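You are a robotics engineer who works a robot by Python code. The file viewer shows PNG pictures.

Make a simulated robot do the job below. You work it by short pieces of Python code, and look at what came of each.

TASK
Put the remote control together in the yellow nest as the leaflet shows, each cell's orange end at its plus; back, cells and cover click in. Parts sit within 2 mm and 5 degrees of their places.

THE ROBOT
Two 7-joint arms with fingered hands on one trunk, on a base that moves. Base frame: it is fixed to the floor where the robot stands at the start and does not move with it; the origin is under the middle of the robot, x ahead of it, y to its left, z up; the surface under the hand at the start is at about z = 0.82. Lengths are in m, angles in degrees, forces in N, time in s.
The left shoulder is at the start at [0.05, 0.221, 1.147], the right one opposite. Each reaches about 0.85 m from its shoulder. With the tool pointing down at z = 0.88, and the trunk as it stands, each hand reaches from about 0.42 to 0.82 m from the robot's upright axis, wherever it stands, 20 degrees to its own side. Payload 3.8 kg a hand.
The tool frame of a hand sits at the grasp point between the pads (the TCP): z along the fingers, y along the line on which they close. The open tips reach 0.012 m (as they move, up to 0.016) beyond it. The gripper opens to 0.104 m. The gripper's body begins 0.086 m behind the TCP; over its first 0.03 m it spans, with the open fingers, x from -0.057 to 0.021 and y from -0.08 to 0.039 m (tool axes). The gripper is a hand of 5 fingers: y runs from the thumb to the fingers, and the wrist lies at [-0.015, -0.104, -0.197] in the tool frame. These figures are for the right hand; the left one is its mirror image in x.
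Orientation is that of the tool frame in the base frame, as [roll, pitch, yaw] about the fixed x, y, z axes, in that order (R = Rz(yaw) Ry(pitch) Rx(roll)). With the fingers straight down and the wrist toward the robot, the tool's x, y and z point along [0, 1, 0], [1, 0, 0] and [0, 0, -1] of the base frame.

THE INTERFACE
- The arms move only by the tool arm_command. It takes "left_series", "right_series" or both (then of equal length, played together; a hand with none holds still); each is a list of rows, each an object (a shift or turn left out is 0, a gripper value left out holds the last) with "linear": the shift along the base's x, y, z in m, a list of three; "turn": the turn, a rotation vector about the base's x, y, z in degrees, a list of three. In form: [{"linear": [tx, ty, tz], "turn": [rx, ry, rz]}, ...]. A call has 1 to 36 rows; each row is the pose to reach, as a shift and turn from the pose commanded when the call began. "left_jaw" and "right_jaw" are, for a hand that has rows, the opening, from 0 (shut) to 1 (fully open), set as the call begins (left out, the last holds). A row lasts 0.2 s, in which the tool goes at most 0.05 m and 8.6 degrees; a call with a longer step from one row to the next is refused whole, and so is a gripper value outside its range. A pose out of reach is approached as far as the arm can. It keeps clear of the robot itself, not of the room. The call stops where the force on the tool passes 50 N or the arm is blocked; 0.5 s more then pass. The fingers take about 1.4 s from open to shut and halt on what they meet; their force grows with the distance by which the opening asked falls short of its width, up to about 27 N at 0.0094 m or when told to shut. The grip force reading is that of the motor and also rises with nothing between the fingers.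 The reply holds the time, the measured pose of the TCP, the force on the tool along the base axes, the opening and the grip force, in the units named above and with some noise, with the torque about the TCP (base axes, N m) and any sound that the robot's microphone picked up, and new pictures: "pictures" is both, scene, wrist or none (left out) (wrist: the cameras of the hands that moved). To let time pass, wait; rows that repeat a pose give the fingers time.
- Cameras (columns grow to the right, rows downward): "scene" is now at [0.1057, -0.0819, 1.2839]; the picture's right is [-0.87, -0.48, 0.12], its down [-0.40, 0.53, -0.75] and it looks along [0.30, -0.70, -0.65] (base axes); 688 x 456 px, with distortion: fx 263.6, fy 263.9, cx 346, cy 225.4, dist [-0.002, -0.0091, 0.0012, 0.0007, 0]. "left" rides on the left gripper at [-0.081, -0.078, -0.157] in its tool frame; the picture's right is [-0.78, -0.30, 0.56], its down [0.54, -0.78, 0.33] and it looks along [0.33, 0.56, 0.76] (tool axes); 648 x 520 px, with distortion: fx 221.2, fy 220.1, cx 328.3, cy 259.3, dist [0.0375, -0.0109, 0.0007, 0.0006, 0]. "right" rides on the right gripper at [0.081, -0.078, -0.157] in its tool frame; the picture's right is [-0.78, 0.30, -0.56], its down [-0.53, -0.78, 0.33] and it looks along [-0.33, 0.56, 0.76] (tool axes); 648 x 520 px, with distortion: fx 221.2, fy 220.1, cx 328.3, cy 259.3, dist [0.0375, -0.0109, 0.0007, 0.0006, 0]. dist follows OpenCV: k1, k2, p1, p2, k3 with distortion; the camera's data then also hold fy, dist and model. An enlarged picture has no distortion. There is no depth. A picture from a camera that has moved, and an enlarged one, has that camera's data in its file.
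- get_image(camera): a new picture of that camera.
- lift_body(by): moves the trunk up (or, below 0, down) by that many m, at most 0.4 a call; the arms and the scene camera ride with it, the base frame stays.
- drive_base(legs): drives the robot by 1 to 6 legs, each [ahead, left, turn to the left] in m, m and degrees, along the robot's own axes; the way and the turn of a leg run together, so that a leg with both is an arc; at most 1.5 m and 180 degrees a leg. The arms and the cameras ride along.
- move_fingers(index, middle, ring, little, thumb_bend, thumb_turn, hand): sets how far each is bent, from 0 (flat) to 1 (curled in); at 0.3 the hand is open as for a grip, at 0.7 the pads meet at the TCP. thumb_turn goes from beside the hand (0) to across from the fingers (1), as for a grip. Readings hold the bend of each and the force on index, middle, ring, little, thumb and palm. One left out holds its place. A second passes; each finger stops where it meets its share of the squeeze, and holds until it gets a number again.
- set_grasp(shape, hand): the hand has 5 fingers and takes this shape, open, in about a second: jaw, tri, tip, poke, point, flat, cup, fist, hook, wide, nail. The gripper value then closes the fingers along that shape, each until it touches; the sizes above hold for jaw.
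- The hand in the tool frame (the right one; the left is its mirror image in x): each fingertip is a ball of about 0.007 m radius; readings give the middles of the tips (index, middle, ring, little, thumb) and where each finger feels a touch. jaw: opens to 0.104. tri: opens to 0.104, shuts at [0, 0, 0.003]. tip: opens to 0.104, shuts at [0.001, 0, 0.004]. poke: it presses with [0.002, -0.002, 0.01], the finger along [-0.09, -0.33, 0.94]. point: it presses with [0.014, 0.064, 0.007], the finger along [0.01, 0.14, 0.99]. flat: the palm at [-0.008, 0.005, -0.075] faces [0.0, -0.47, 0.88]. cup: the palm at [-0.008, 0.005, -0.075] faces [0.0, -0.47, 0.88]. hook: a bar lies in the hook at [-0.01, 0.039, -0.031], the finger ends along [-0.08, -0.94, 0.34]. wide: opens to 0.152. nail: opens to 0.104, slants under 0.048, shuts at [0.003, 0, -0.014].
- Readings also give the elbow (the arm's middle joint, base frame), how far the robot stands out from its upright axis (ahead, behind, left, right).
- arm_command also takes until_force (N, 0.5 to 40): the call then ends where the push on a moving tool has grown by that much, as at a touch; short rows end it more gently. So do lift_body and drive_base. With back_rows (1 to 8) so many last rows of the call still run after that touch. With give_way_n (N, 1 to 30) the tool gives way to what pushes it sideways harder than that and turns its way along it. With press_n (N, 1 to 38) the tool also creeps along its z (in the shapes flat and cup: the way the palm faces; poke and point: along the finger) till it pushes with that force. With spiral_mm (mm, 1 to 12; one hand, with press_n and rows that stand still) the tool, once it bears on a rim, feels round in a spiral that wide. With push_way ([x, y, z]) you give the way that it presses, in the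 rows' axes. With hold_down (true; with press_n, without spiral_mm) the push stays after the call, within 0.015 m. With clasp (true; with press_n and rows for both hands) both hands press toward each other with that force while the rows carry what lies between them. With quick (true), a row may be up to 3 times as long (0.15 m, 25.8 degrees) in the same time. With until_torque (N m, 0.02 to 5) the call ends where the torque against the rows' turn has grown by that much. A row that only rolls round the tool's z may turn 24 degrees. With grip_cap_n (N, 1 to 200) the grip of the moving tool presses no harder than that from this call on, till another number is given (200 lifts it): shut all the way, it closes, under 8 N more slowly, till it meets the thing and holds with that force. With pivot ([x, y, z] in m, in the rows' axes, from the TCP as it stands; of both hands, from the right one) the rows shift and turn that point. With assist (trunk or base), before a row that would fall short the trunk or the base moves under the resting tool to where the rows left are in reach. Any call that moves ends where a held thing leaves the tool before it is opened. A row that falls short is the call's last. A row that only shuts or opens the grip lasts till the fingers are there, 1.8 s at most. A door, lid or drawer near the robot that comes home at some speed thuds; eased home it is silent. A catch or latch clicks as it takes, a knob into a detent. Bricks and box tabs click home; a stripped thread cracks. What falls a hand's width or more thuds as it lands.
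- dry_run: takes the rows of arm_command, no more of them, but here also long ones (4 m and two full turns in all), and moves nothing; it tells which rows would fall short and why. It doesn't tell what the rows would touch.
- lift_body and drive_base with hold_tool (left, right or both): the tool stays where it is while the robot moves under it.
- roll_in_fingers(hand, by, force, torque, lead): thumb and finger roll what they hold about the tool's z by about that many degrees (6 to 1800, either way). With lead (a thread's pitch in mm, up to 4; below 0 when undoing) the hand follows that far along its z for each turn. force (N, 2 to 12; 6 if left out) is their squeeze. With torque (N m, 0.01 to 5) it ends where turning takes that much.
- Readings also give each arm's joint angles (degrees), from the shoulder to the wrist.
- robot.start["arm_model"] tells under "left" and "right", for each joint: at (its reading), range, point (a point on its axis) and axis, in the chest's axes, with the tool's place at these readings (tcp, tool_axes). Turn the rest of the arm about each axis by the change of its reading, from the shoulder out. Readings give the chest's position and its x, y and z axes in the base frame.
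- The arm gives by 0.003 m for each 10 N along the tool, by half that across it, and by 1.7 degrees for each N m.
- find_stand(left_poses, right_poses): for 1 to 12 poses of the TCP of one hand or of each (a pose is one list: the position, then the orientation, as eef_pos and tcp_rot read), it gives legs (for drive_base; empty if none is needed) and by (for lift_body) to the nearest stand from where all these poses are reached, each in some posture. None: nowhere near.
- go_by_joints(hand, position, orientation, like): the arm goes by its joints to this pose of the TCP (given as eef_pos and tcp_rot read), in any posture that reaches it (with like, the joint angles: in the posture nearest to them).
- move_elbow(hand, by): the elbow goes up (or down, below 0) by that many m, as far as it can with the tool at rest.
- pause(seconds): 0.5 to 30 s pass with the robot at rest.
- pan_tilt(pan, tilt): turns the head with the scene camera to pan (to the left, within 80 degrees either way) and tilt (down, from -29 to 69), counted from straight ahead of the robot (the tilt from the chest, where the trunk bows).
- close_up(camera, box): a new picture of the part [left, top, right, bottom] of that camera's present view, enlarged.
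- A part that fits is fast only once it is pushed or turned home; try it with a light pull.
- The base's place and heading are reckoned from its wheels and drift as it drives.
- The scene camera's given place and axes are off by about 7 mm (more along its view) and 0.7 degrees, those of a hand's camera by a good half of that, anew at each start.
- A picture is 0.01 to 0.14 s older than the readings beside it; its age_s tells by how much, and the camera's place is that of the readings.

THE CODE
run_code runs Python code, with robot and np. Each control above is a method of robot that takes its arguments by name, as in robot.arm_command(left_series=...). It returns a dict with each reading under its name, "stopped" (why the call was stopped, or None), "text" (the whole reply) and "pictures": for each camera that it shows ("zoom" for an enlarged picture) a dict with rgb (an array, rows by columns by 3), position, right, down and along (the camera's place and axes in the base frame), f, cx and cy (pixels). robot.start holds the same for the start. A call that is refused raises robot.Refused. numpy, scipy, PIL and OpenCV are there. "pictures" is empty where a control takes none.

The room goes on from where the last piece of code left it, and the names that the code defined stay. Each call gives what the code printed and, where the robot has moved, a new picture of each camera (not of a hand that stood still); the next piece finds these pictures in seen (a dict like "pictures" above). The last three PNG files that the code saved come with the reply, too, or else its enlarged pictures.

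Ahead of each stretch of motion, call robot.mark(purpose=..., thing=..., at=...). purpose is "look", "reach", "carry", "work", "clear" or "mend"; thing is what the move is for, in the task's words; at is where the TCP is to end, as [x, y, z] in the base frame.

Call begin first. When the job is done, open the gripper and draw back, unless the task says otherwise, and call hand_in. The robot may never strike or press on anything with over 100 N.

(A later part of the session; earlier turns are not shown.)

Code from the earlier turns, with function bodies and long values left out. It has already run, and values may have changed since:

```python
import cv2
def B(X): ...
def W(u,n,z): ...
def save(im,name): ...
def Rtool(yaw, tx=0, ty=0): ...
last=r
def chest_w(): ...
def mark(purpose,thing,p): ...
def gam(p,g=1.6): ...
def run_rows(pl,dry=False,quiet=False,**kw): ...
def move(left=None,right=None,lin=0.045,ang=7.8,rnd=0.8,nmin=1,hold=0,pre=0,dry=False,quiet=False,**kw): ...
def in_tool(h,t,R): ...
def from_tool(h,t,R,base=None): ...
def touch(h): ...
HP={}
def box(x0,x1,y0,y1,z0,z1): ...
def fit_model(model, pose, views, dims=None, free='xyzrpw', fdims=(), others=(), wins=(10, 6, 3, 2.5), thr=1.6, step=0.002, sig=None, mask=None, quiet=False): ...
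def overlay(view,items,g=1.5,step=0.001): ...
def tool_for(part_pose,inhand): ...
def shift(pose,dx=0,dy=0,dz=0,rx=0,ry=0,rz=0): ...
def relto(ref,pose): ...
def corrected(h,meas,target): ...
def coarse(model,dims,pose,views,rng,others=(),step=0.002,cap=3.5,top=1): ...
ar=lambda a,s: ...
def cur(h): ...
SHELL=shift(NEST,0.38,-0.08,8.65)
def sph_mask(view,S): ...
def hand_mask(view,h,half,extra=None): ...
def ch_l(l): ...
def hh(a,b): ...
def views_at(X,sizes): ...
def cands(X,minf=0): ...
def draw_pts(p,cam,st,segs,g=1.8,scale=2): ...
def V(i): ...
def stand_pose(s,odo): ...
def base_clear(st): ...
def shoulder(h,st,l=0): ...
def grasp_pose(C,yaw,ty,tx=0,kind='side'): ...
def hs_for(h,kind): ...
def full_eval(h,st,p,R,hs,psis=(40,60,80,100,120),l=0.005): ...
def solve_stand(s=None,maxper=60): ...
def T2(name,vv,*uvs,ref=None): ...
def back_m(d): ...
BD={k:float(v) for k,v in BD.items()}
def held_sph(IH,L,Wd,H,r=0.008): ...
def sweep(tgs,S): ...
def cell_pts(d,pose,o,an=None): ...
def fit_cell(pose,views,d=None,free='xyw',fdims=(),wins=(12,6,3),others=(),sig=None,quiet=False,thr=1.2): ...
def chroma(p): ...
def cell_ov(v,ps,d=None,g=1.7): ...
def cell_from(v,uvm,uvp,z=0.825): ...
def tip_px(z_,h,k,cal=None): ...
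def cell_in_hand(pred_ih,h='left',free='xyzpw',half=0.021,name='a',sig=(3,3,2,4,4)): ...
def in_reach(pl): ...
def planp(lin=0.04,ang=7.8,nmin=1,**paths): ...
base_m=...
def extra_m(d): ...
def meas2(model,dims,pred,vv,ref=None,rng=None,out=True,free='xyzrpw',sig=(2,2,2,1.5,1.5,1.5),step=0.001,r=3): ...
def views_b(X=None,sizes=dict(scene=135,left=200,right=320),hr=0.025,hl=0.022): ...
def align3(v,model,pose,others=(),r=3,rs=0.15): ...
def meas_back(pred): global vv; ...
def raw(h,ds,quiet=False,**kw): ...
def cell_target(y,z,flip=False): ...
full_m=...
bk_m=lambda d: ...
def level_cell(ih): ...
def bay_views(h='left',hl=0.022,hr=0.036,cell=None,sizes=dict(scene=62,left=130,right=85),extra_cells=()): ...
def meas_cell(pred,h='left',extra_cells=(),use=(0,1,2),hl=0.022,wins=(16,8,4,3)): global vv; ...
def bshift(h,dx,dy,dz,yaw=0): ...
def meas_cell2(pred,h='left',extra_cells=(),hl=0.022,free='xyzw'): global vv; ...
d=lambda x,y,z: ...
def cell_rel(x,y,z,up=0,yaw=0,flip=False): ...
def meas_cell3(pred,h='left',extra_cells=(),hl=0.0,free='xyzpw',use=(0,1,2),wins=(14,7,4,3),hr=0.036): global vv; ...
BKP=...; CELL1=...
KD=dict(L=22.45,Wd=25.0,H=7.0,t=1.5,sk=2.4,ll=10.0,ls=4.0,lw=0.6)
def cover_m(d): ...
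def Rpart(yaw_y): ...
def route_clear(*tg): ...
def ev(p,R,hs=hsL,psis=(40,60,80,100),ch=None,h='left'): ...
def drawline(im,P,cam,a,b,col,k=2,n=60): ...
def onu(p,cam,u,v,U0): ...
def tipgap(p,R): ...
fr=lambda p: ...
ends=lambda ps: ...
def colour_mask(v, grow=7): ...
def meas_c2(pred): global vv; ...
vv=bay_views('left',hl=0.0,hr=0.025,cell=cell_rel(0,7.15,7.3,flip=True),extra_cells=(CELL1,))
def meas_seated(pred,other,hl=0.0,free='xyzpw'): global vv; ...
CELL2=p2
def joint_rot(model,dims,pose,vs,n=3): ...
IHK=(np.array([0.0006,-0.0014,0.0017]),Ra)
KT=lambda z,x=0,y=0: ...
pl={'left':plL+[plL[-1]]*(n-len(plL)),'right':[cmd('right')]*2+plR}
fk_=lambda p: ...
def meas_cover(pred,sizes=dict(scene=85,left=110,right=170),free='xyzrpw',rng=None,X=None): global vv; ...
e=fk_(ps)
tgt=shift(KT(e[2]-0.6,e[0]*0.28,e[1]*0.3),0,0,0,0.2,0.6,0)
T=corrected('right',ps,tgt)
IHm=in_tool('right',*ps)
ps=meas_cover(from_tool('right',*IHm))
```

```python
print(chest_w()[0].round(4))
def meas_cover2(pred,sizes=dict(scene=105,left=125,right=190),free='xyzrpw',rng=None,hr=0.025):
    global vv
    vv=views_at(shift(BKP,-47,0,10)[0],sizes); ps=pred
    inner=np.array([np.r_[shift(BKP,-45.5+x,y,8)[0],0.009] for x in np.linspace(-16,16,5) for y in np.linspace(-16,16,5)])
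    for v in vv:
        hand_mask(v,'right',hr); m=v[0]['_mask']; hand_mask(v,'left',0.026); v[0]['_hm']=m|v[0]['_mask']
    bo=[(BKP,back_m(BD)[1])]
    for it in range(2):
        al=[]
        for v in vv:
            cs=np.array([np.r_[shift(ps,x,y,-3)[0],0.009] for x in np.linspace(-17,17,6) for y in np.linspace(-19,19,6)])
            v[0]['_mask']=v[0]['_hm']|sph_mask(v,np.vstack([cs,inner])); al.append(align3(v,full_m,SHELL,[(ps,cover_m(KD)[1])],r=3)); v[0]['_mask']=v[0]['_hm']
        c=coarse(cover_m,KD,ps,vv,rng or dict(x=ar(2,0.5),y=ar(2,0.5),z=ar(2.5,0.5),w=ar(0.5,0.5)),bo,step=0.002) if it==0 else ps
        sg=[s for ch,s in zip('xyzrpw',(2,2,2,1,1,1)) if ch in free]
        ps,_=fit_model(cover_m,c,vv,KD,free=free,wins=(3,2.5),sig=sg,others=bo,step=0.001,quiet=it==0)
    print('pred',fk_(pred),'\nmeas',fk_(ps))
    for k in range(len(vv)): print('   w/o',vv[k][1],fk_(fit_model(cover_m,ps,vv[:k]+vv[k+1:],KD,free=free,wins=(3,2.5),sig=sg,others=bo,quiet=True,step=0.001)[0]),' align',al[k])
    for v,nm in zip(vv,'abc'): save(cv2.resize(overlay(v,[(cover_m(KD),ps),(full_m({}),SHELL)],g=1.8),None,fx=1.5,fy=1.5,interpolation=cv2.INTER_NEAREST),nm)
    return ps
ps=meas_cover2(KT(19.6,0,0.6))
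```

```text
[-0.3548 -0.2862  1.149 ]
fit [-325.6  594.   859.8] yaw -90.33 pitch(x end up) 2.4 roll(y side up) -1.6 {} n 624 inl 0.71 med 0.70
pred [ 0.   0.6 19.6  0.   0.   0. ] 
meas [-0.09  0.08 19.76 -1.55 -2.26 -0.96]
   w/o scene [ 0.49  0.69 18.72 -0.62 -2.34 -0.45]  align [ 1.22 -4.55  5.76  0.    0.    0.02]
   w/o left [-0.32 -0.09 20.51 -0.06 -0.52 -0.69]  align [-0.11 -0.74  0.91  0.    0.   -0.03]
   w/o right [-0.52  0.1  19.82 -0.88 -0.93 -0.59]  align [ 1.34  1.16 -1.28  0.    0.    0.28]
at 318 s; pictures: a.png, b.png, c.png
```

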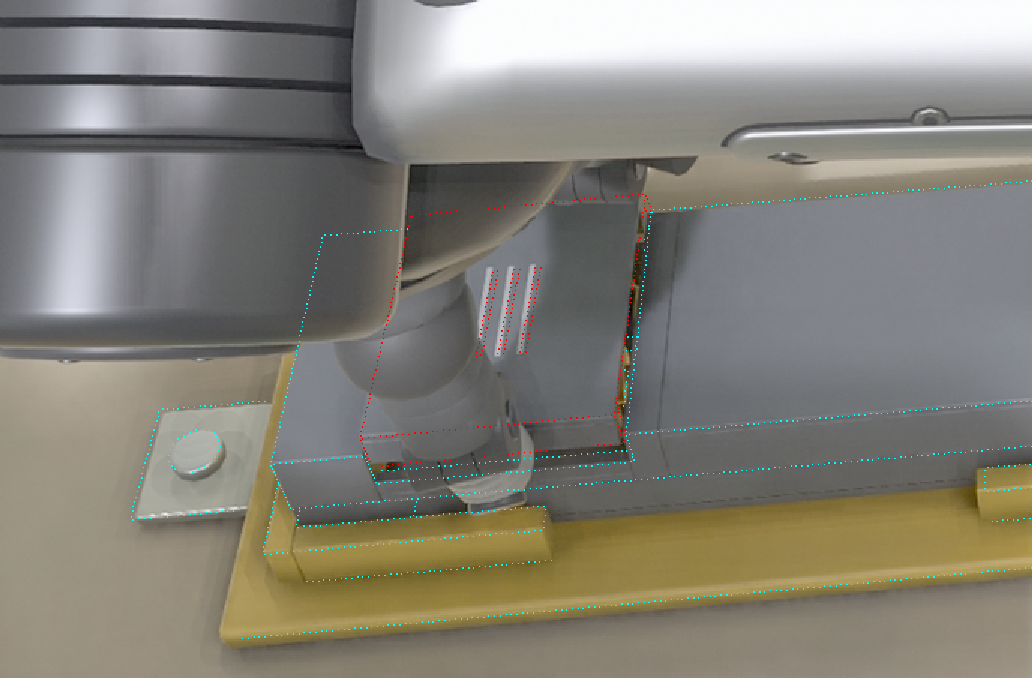

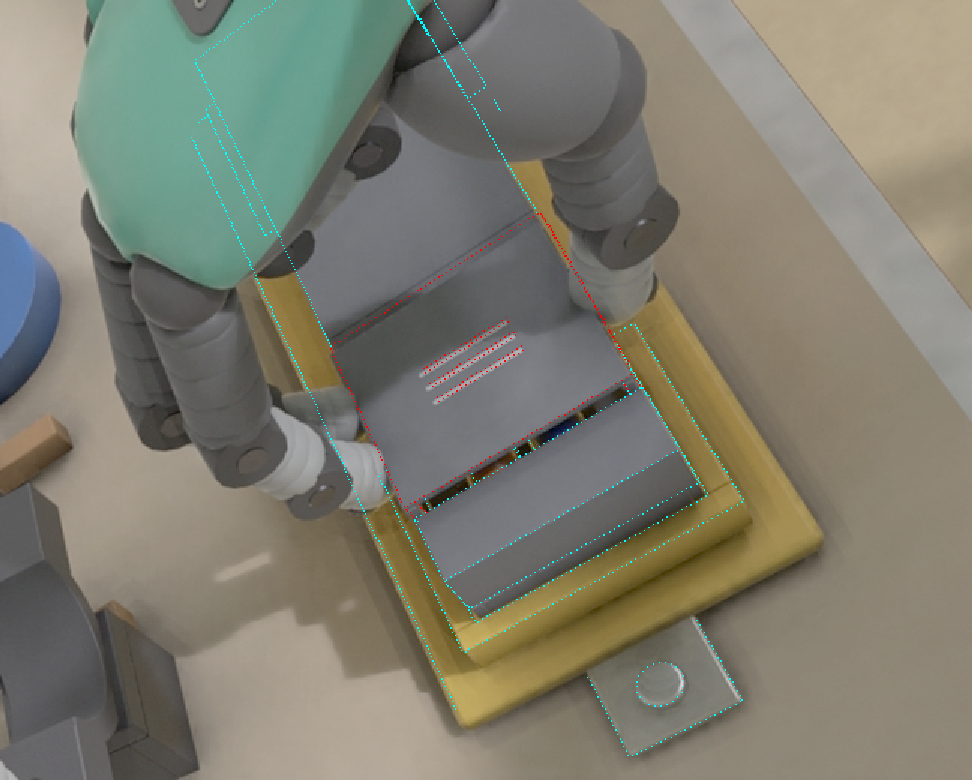

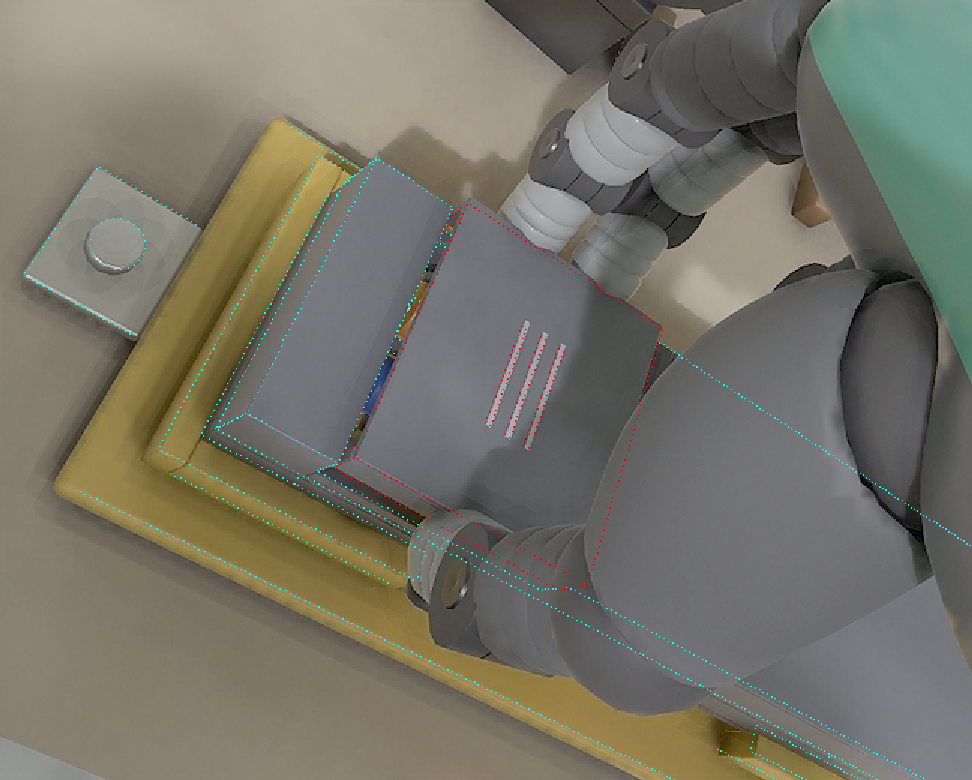

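```python
z0=cur('right')[0].copy(); print('before',B(z0).round(4))
r=raw('right',[d(0,-0.3,-1.5),d(0,-0.3,-3),d(0,-0.3,-4.5),d(0,-0.3,-6),d(0,-0.3,-7.5)],until_force=3)
touch('right'); print('moved',(BKP[1].T@(cur('right')[0]-z0)*1000).round(1), [l for l in last['text'].split('\n') if 'torque' in l])
for c in ('right','left'): HP[c]=robot.get_image(camera=c)['pictures'][c]
dz=(cur('right')[0]-z0)[2]*1000
ps=meas_cover(KT(19.4+dz,0,0.1),rng=dict(x=ar(1,0.5),y=ar(1,0.5),z=ar(1.5,0.5)))
```

```text
before [-0.3255  0.5962  0.8628]
t 319.3 stopped: stopped in row 5 (right hand): the force on the tool changed by as much as was asked; the commanded pose now lies on the row's line, as far along as the tool got
  right [-0.3261  0.5948  0.8574] yaw 0.9 tilt [0. 0.] F [-0.7 -0.9  0.8] w 0.0434 g 11.6 ff [5.9, 5.8, 0.0, 0.0, 12.0, 0.0] 
     q [79.0, 5.8, -87.2, 96.1, 34.0, -89.9, 85.3] elb [-0.667  0.442  1.047]
  > right joints allow a turn about the tool's z of: [80.0, -160.0]
  > heard: snap
  > stopped in row 5 (right hand): the force on the tool changed by as much as was asked; the commanded pose now lies on the row's line, as far along as the tool got
right tips [[0.0091, 0.0276, 0.0044], [-0.0078, 0.028, 0.0047], [-0.0253, -0.0056, -0.0652], [-0.0372, -0.0059, -0.0703], [0.0013, -0.0317, 0.0028]] ['right_touch: [[0.0084, 0.0227, 0.0037], [-0.0077, 0.023, 0.0041], -, -, [0.0002, -0.0274, 0.003]]']
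moved [ 0.6 -1.3 -5.4] ['left_ft_torque: [0.0, -0.02, -0.01]', 'right_ft_torque: [-0.02, 0.02, 0.01]']
fit [-326.3  593.9  854.2] yaw -89.60 pitch(x end up) 1.1 roll(y side up) -0.6 {} n 588 inl 0.91 med 0.33
pred [ 0.   0.1 14.   0.   0.   0. ] 
meas [ 0.58  0.06 14.12 -0.51 -0.96 -0.2 ]
   w/o scene [ 0.53  0.04 14.19 -0.46 -0.97 -0.19]  align [-0.63 -2.02  1.67 -0.    0.   -0.08]
   w/o left [ 0.62  0.12 14.14 -0.34 -1.71 -0.28]  align [-1.35 -0.7   1.95 -0.   -0.   -0.04]
   w/o right [ 0.56  0.   14.09 -0.57 -0.91 -0.18]  align [-0.17 -0.36 -0.26 -0.   -0.    0.01]
at 319 s; pictures: scene, right, a.png, b.png, c.png
```

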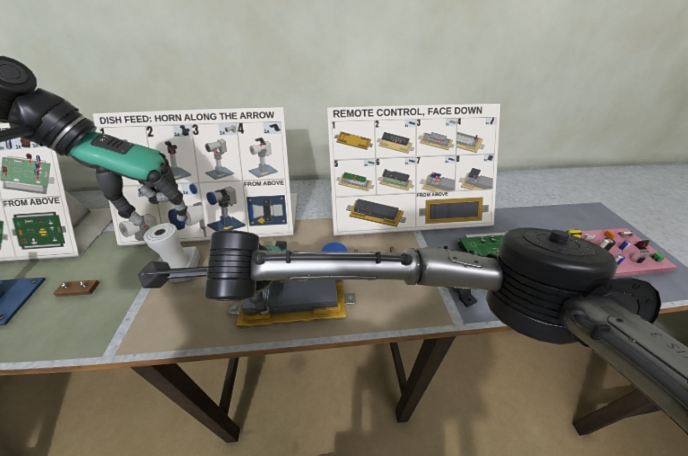

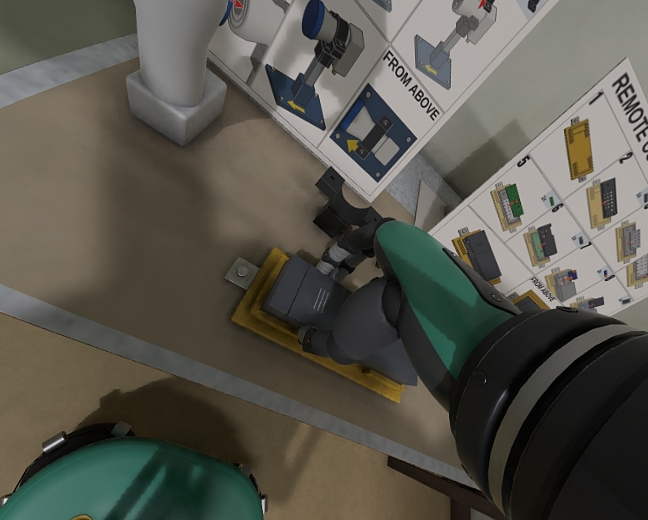

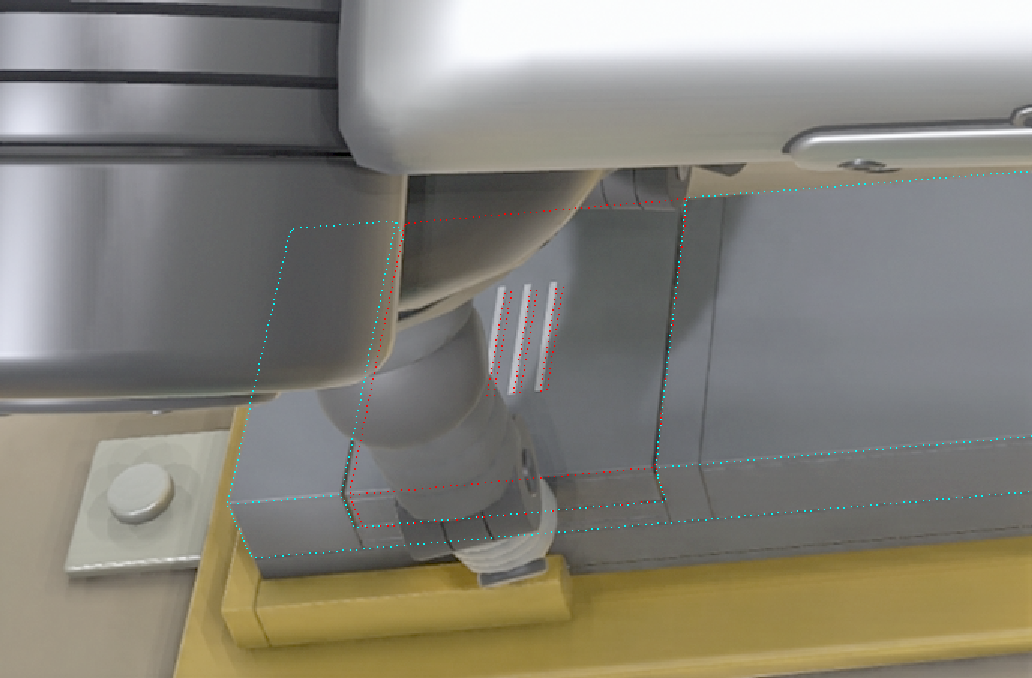

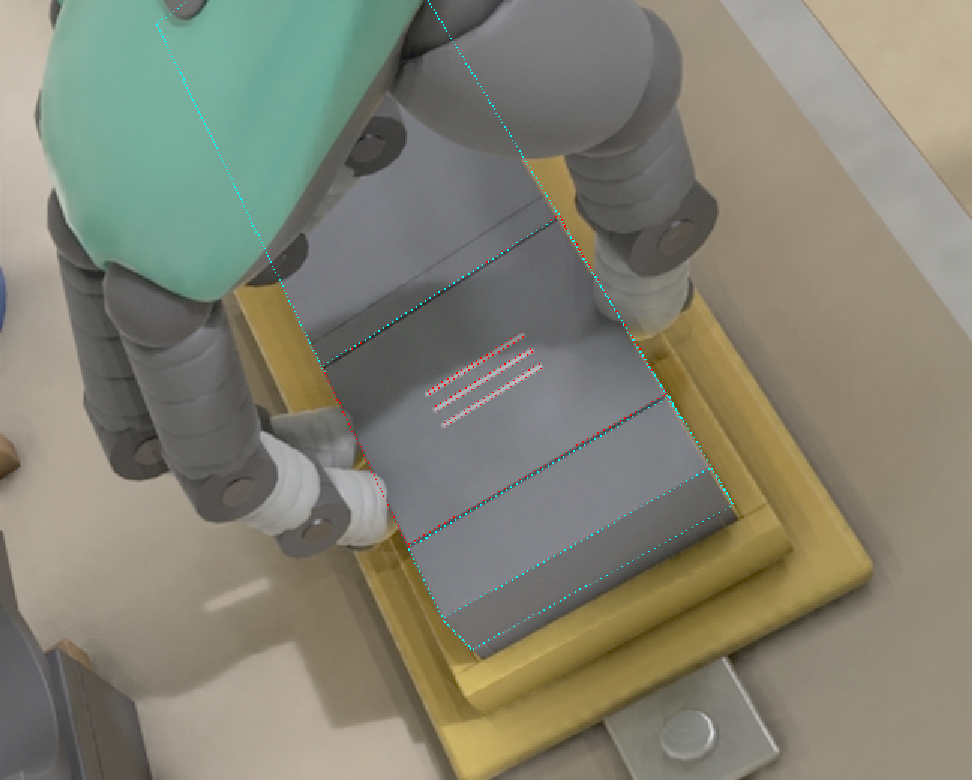

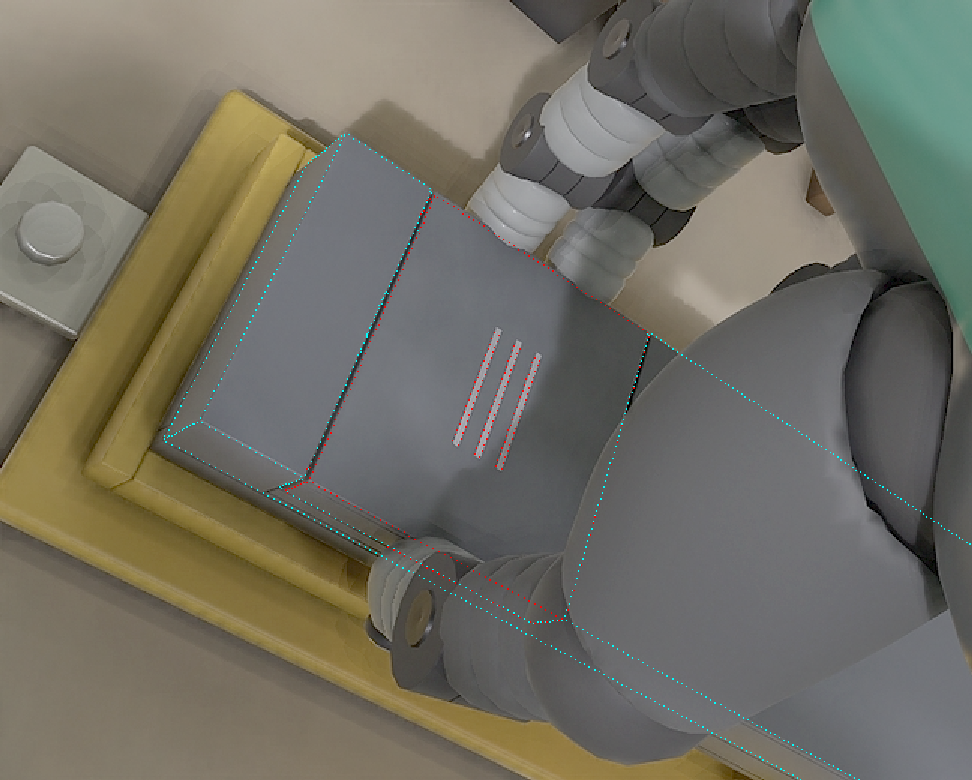

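```python
mark('work','battery cover',cur('right')[0])
z0=cur('right')[0].copy()
r=raw('right',[d(0,0,-1.5),d(0,0,-3),d(0,0,-4.2)],until_force=8)
print('moved',(BKP[1].T@(cur('right')[0]-z0)*1000).round(1)); touch('right')
PRESS=r['stopped']
sz=dict(scene=105,left=125,right=190)
for c in ('right','left'): HP[c]=robot.get_image(camera=c)['pictures'][c]
v_press=views_at(shift(BKP,-47,0,10)[0],sz)
save(gam(v_press[0][0],1.8),'a')
```

```text
t 320.7 stopped: stopped in row 3 (right hand): the force on the tool changed by as much as was asked; the commanded pose now lies on the row's line, as far along as the tool got
  right [-0.3258  0.595   0.8565] yaw 1.1 tilt [-0.   0.1] F [-1.1  0.6  2.8] w 0.0434 g 12.1 ff [5.5, 6.2, 0.0, 0.0, 11.6, 0.0] 
     q [78.8, 5.8, -87.1, 96.0, 33.8, -89.7, 85.1] elb [-0.667  0.442  1.047]
  > right joints allow a turn about the tool's z of: [80.0, -160.0]
  > stopped in row 3 (right hand): the force on the tool changed by as much as was asked; the commanded pose now lies on the row's line, as far along as the tool got
moved [-0.3  0.2 -0.9]
right tips [[0.0081, 0.0273, 0.0038], [-0.0087, 0.0283, 0.004], [-0.0253, -0.0056, -0.0652], [-0.0372, -0.0059, -0.0703], [0.0013, -0.0317, 0.0028]] ['right_touch: [[0.0079, 0.0241, 0.0041], [-0.0086, 0.0227, 0.0031], -, -, [-0.0001, -0.0265, 0.0032]]']
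at 321 s; pictures: scene, a.png
```

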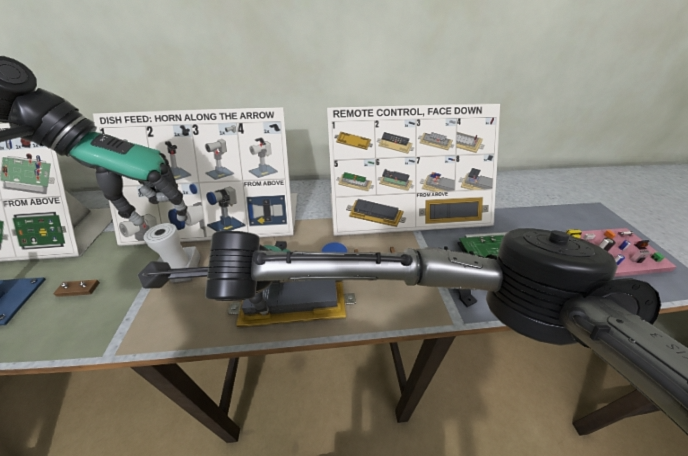

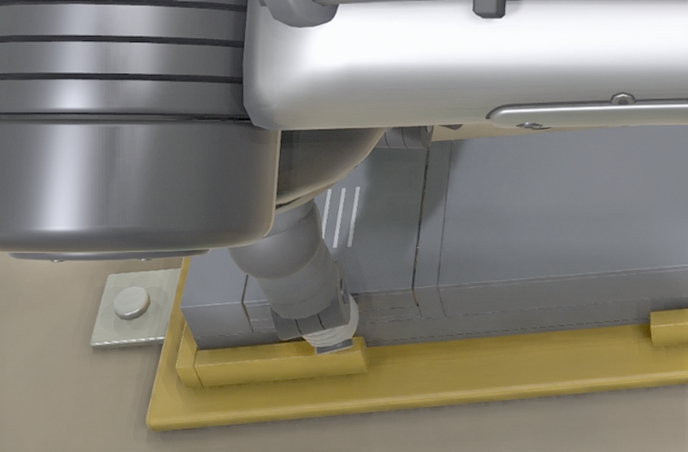

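```python
r=raw('right',[d(0,0,1.8),d(0,0,3.6)],until_force=6)
print('moved',(BKP[1].T@(cur('right')[0]-z0)*1000).round(1)); touch('right')
for c in ('right','left'): HP[c]=robot.get_image(camera=c)['pictures'][c]
v_pull=views_at(shift(BKP,-47,0,10)[0],sz)
for a,b,nm in zip(v_press,v_pull,'abc'): save(np.hstack([gam(a[0],1.8),gam(b[0],1.8)]),nm)
```

```text
t 321.6 stopped: None
  right [-0.3256  0.5948  0.8589] yaw 1.0 tilt [-0.   0.1] F [-0.9 -0.7 -1.1] w 0.0432 g 11.8 ff [5.3, 5.8, 0.0, 0.0, 11.4, 0.0] 
     q [79.0, 6.0, -86.8, 96.3, 34.0, -90.1, 84.9] elb [-0.669  0.445  1.048]
  > right joints allow a turn about the tool's z of: [80.0, -160.0]
moved [-0.5 -0.   1.5]
right tips [[0.0081, 0.0273, 0.0038], [-0.0087, 0.0283, 0.004], [-0.0253, -0.0056, -0.0652], [-0.0372, -0.0059, -0.0703], [0.001, -0.0313, 0.0038]] ['right_touch: [[0.0079, 0.024, 0.004], [-0.0103, 0.023, 0.0036], -, -, [0.0009, -0.0257, 0.0024]]']
at 322 s; pictures: scene, a.png, b.png, c.png
```

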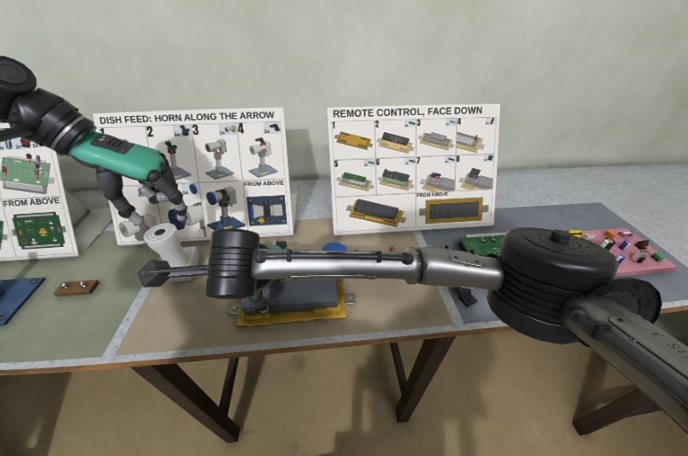

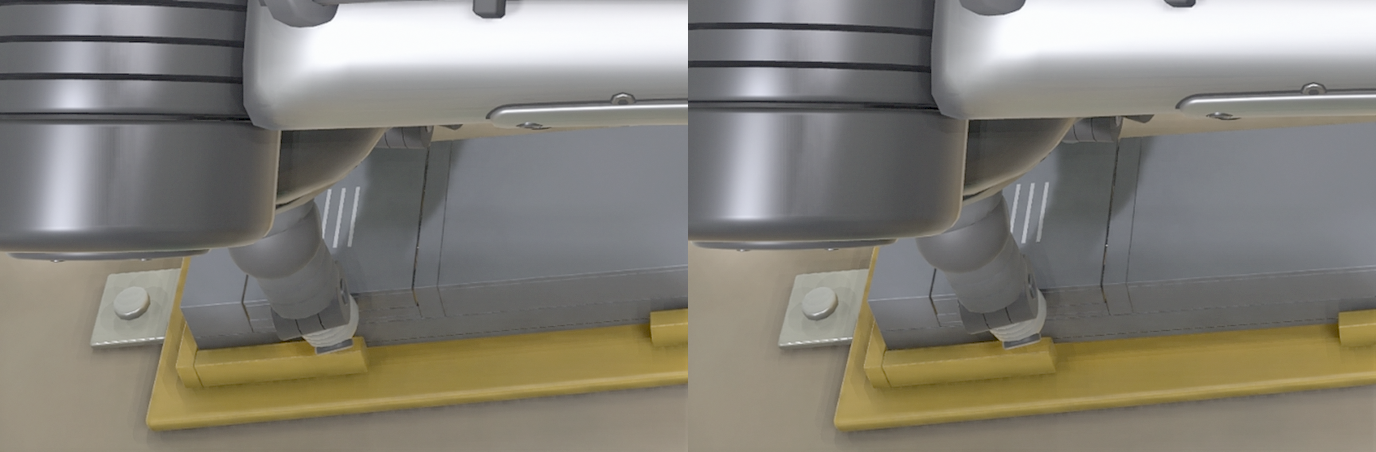

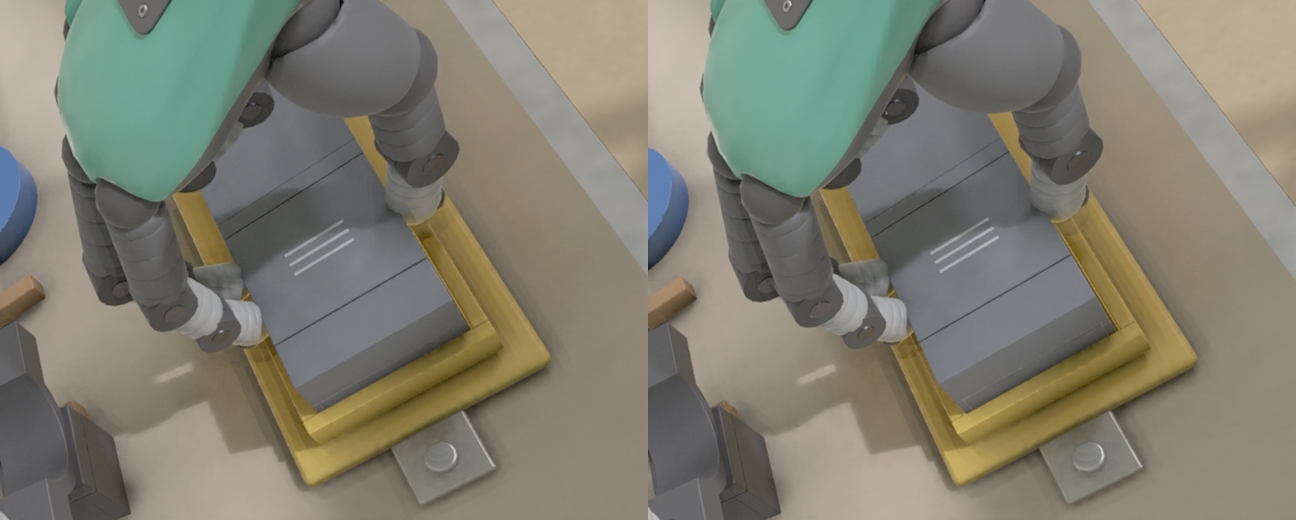

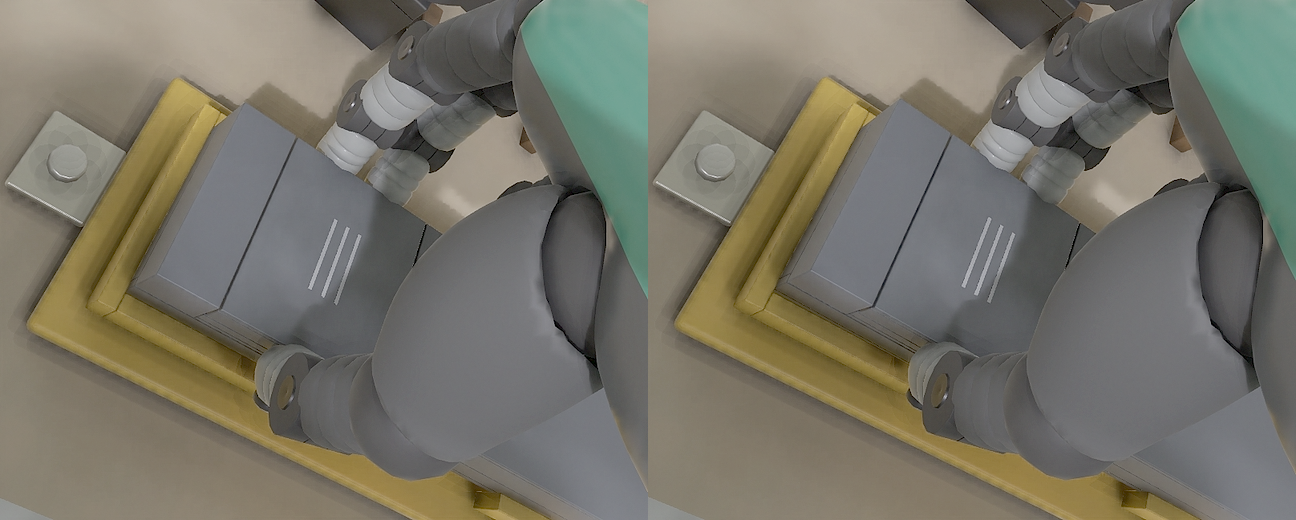

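```python
r=raw('right',[d(0,0,-1.8),d(0,0,-3.3)],until_force=4)
print('moved',(BKP[1].T@(cur('right')[0]-z0)*1000).round(1))
pE=(W(-0.47,0.60,0.985),Rtool(20))
mark('clear','battery cover',pE[0])
r=raw('right',[[0,0,0]],right_jaw=0.68)
touch('right')
p0,R0=cur('right')
pl=planp(right=[(p0+[0,0,0.035],R0),(W(-0.37,0.595,0.94),Rtool(6)),pE],lin=0.035)
ok=in_reach(pl); print(ok,last['right_finger forces'] if 'right_finger forces' in last else '')
```

```text
t 322.2 stopped: None
  right [-0.3259  0.5952  0.8571] yaw 1.1 tilt [0. 0.] F [-0.7 -2.3  1.7] w 0.0432 g 12.7 ff [5.1, 5.2, 0.0, 0.1, 12.3, 0.0] 
     q [78.8, 5.9, -87.0, 95.9, 33.8, -89.7, 84.9] elb [-0.668  0.443  1.045]
  > right joints allow a turn about the tool's z of: [80.0, -160.0]
moved [-0.2  0.4 -0.3]
t 323.9 stopped: None
  right [-0.3261  0.5966  0.8561] yaw 0.9 tilt [-0.  0.] F [-0.1 -0.5  0.7] w 0.0717 g 0.1 ff [0.1, 0.1, 0.0, 0.0, 0.1, 0.1] 
     q [78.8, 5.9, -87.0, 95.8, 33.8, -89.7, 84.9] elb [-0.668  0.443  1.045]
  > right joints allow a turn about the tool's z of: [80.0, -160.0]
right tips [[0.0086, 0.0423, 0.0043], [-0.0087, 0.0419, 0.0039], [-0.025, -0.0069, -0.0565], [-0.0373, -0.008, -0.0633], [-0.0004, -0.0441, 0.0036]] []
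True [0.1, 0.1, 0.0, 0.0, 0.1, 0.1]
at 324 s; pictures: scene, right
```

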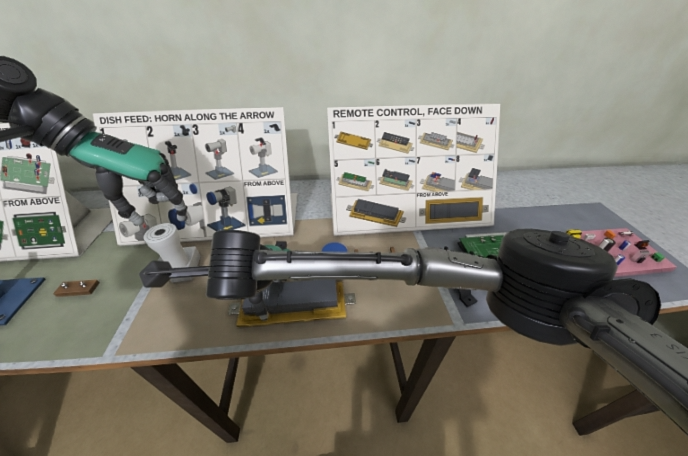

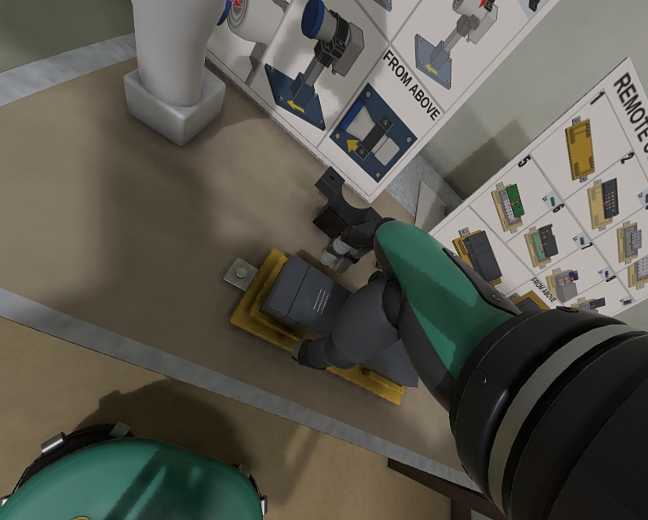

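```python
r=run_rows(pl)
for c in ('right','left'): HP[c]=robot.get_image(camera=c)['pictures'][c]
vv=views_at(shift(BKP,0,0,0)[0],dict(scene=150,left=150,right=260))
for v in vv:
    hand_mask(v,'right',0.036); m=v[0]['_mask']; hand_mask(v,'left',0.026); v[0]['_mask']=m|v[0]['_mask']
bo=[(BKP,back_m(BD)[1]),(KT(14.5),cover_m(KD)[1])]
print([align3(v,base_m,SHELL,bo,r=3) for v in vv])
def top_m(d):
    S,Bx=back_m(BD); S=[s for s in S if not (abs(s[0][1])<0.0235 and abs(s[1][1])<0.0235)]
    return S,Bx+[box(-68.5,-22.5,-24.9,24.9,0,14.45)]
pb,_=fit_model(top_m,BKP,vv,{},wins=(4,2.5),step=0.001,sig=(2,2,2,1,1,1),others=[(SHELL,base_m({})[1])])
print('back vs its earlier seat',relto(BKP,pb))
pk,_=fit_model(cover_m,shift(pb,-45.53,0,14.5),vv,KD,wins=(3,2.5),step=0.001,sig=(2,2,2,1,1,1),others=[(pb,back_m(BD)[1])])
print('cover vs back',relto(shift(pb,-45.53,0,14.5),pk))
for v,nm in zip(vv,'abc'): save(cv2.resize(gam(v[0],1.7),None,fx=1.5,fy=1.5,interpolation=cv2.INTER_CUBIC),nm)
```

```text
t 326.1 stopped: None
  right [-0.4685  0.5999  0.9833] yaw 20.0 tilt [-0.1  0.1] F [-0.7  0.6  0.3] w 0.0721 g 0.1 ff [0.0, 0.0, 0.0, 0.0, 0.0, 0.1] 
     q [84.7, 37.3, -70.1, 118.9, 55.4, -83.8, 54.5] elb [-0.82   0.404  1.097]
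  > right joints allow a turn about the tool's z of: [150.0, -200.0]
[array([-0.27, -1.82,  1.92,  0.  ,  0.  , -0.17]), array([-0.25, -0.71,  1.26,  0.  ,  0.  , -0.02]), array([-3.83, -0.49, -1.77,  0.  ,  0.  , -0.32])]
fit [-370.9  595.3  839.6] yaw -89.31 pitch(x end up) -0.1 roll(y side up) 0.0 {} n 1831 inl 0.90 med 0.38
back vs its earlier seat [-0.39  0.96 -0.55  0.12  0.27  0.09]
fit [-325.3  594.8  853.9] yaw -89.36 pitch(x end up) 1.0 roll(y side up) -0.1 {} n 944 inl 0.86 med 0.20
cover vs back [-0.13  0.11 -0.31 -0.11 -1.13 -0.05]
at 326 s; pictures: scene, right, a.png, b.png, c.png
```

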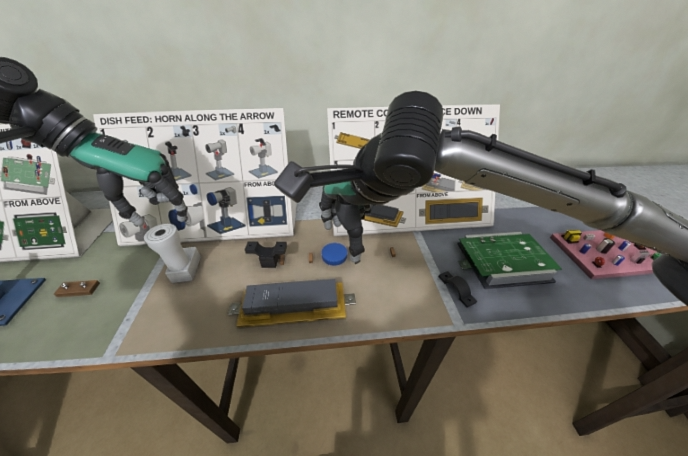

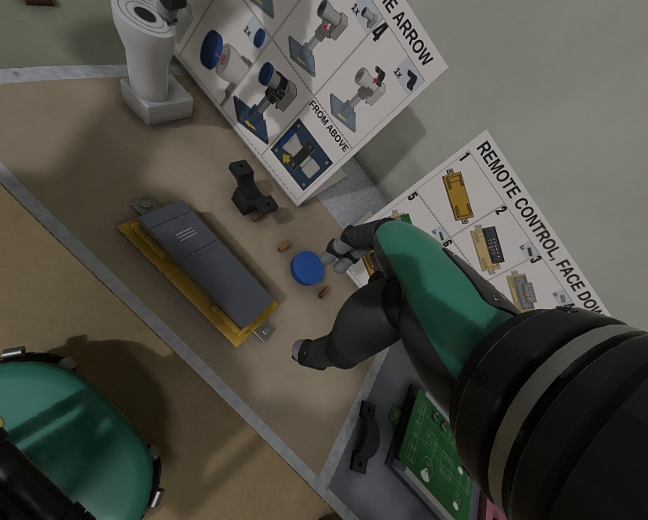

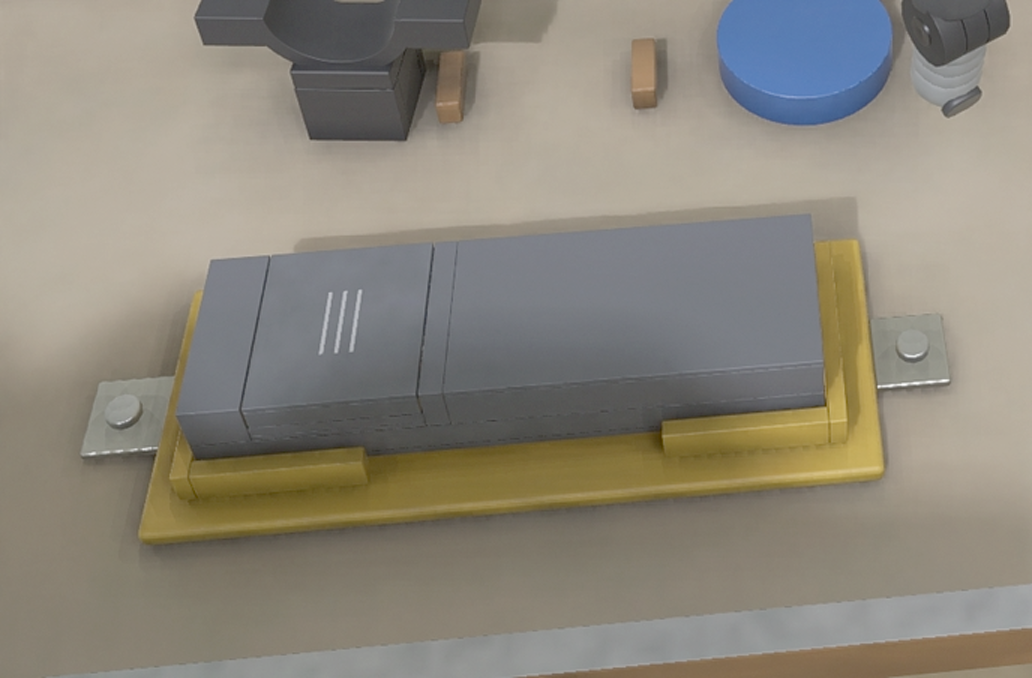

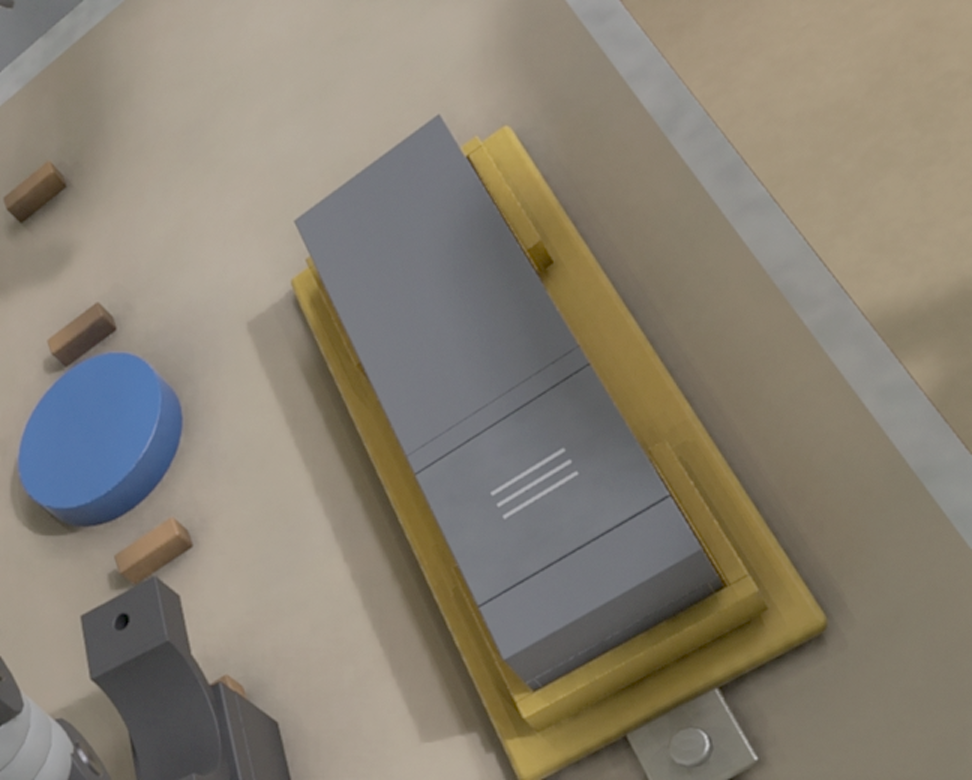

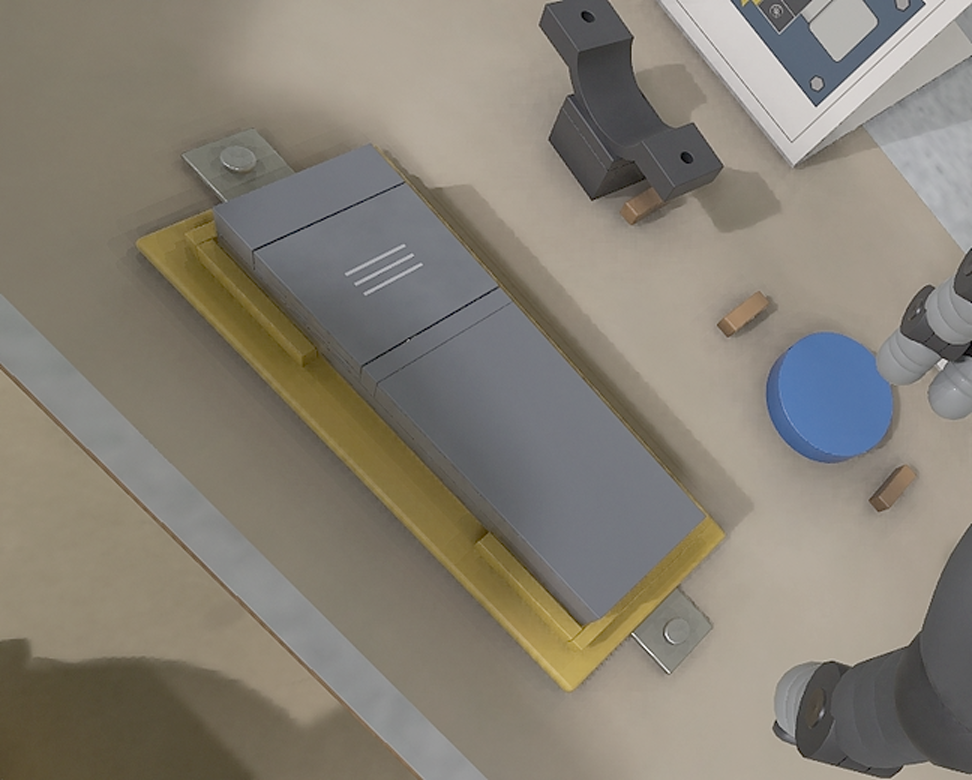

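```python
S,Bx=base_m({})
for b in Bx: print((b*1000).round(1).tolist())
print('BKP in SHELL',relto(SHELL,BKP),' now',relto(SHELL,pb))
for v,nm in zip(vv,'abc'): save(cv2.resize(overlay(v,[(base_m({}),SHELL),(top_m({}),pb)],g=1.7),None,fx=1.8,fy=1.8,interpolation=cv2.INTER_NEAREST),nm)
```

```text
return lambda d:(S,Bx)

[[-98.8, -38.5, -8.7], [98.0, 38.7, -4.7]]
[[85.0, -30.5, -8.7], [90.0, 30.7, 6.3]]
[[65.6, -25.5, -8.7], [85.0, 25.7, 1.3]]
[[39.9, 25.7, -8.7], [85.0, 30.7, 6.3]]
[[39.9, -30.5, -8.7], [85.0, -25.5, 6.3]]
[[-90.8, -30.5, -8.7], [-85.8, 30.7, 6.3]]
[[-85.8, -25.5, -8.7], [-66.3, 25.7, 1.3]]
[[-85.8, 25.7, -8.7], [-40.7, 30.7, 6.3]]
[[-85.8, -30.5, -8.7], [-40.7, -25.5, 6.3]]
[[-85.0, -25.0, 0.0], [85.0, 25.0, 2.5]]
[[-85.0, 22.5, 0.0], [85.0, 25.0, 11.5]]
[[-85.0, -25.0, 0.0], [85.0, -22.5, 11.5]]
[[-85.0, -25.0, 0.0], [-82.5, 25.0, 11.5]]
[[82.5, 7.5, 0.0], [85.0, 25.0, 11.5]]
[[82.5, -25.0, 0.0], [85.0, -7.5, 11.5]]
[[75.2, 6.1, 2.5], [77.6, 13.4, 8.5]]
[[77.6, 11.4, 2.5], [82.5, 13.4, 8.5]]
[[75.2, -13.4, 2.5], [77.6, -6.1, 8.5]]
[[77.6, -13.4, 2.5], [82.5, -11.4, 8.5]]
[[-41.1, -20.6, 2.8], [63.3, 21.4, 4.1]]
[[-77.2, -20.7, 4.6], [68.4, 21.3, 6.2]]
[[-4.2, -5.3, 6.2], [8.6, 6.3, 14.7]]
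BKP in SHELL [-0.19 -0.5  12.33 -0.11 -0.15 -0.01]  now [-0.57  0.46 11.77  0.01  0.12  0.08]
at 326 s; pictures: a.png, b.png, c.png
```

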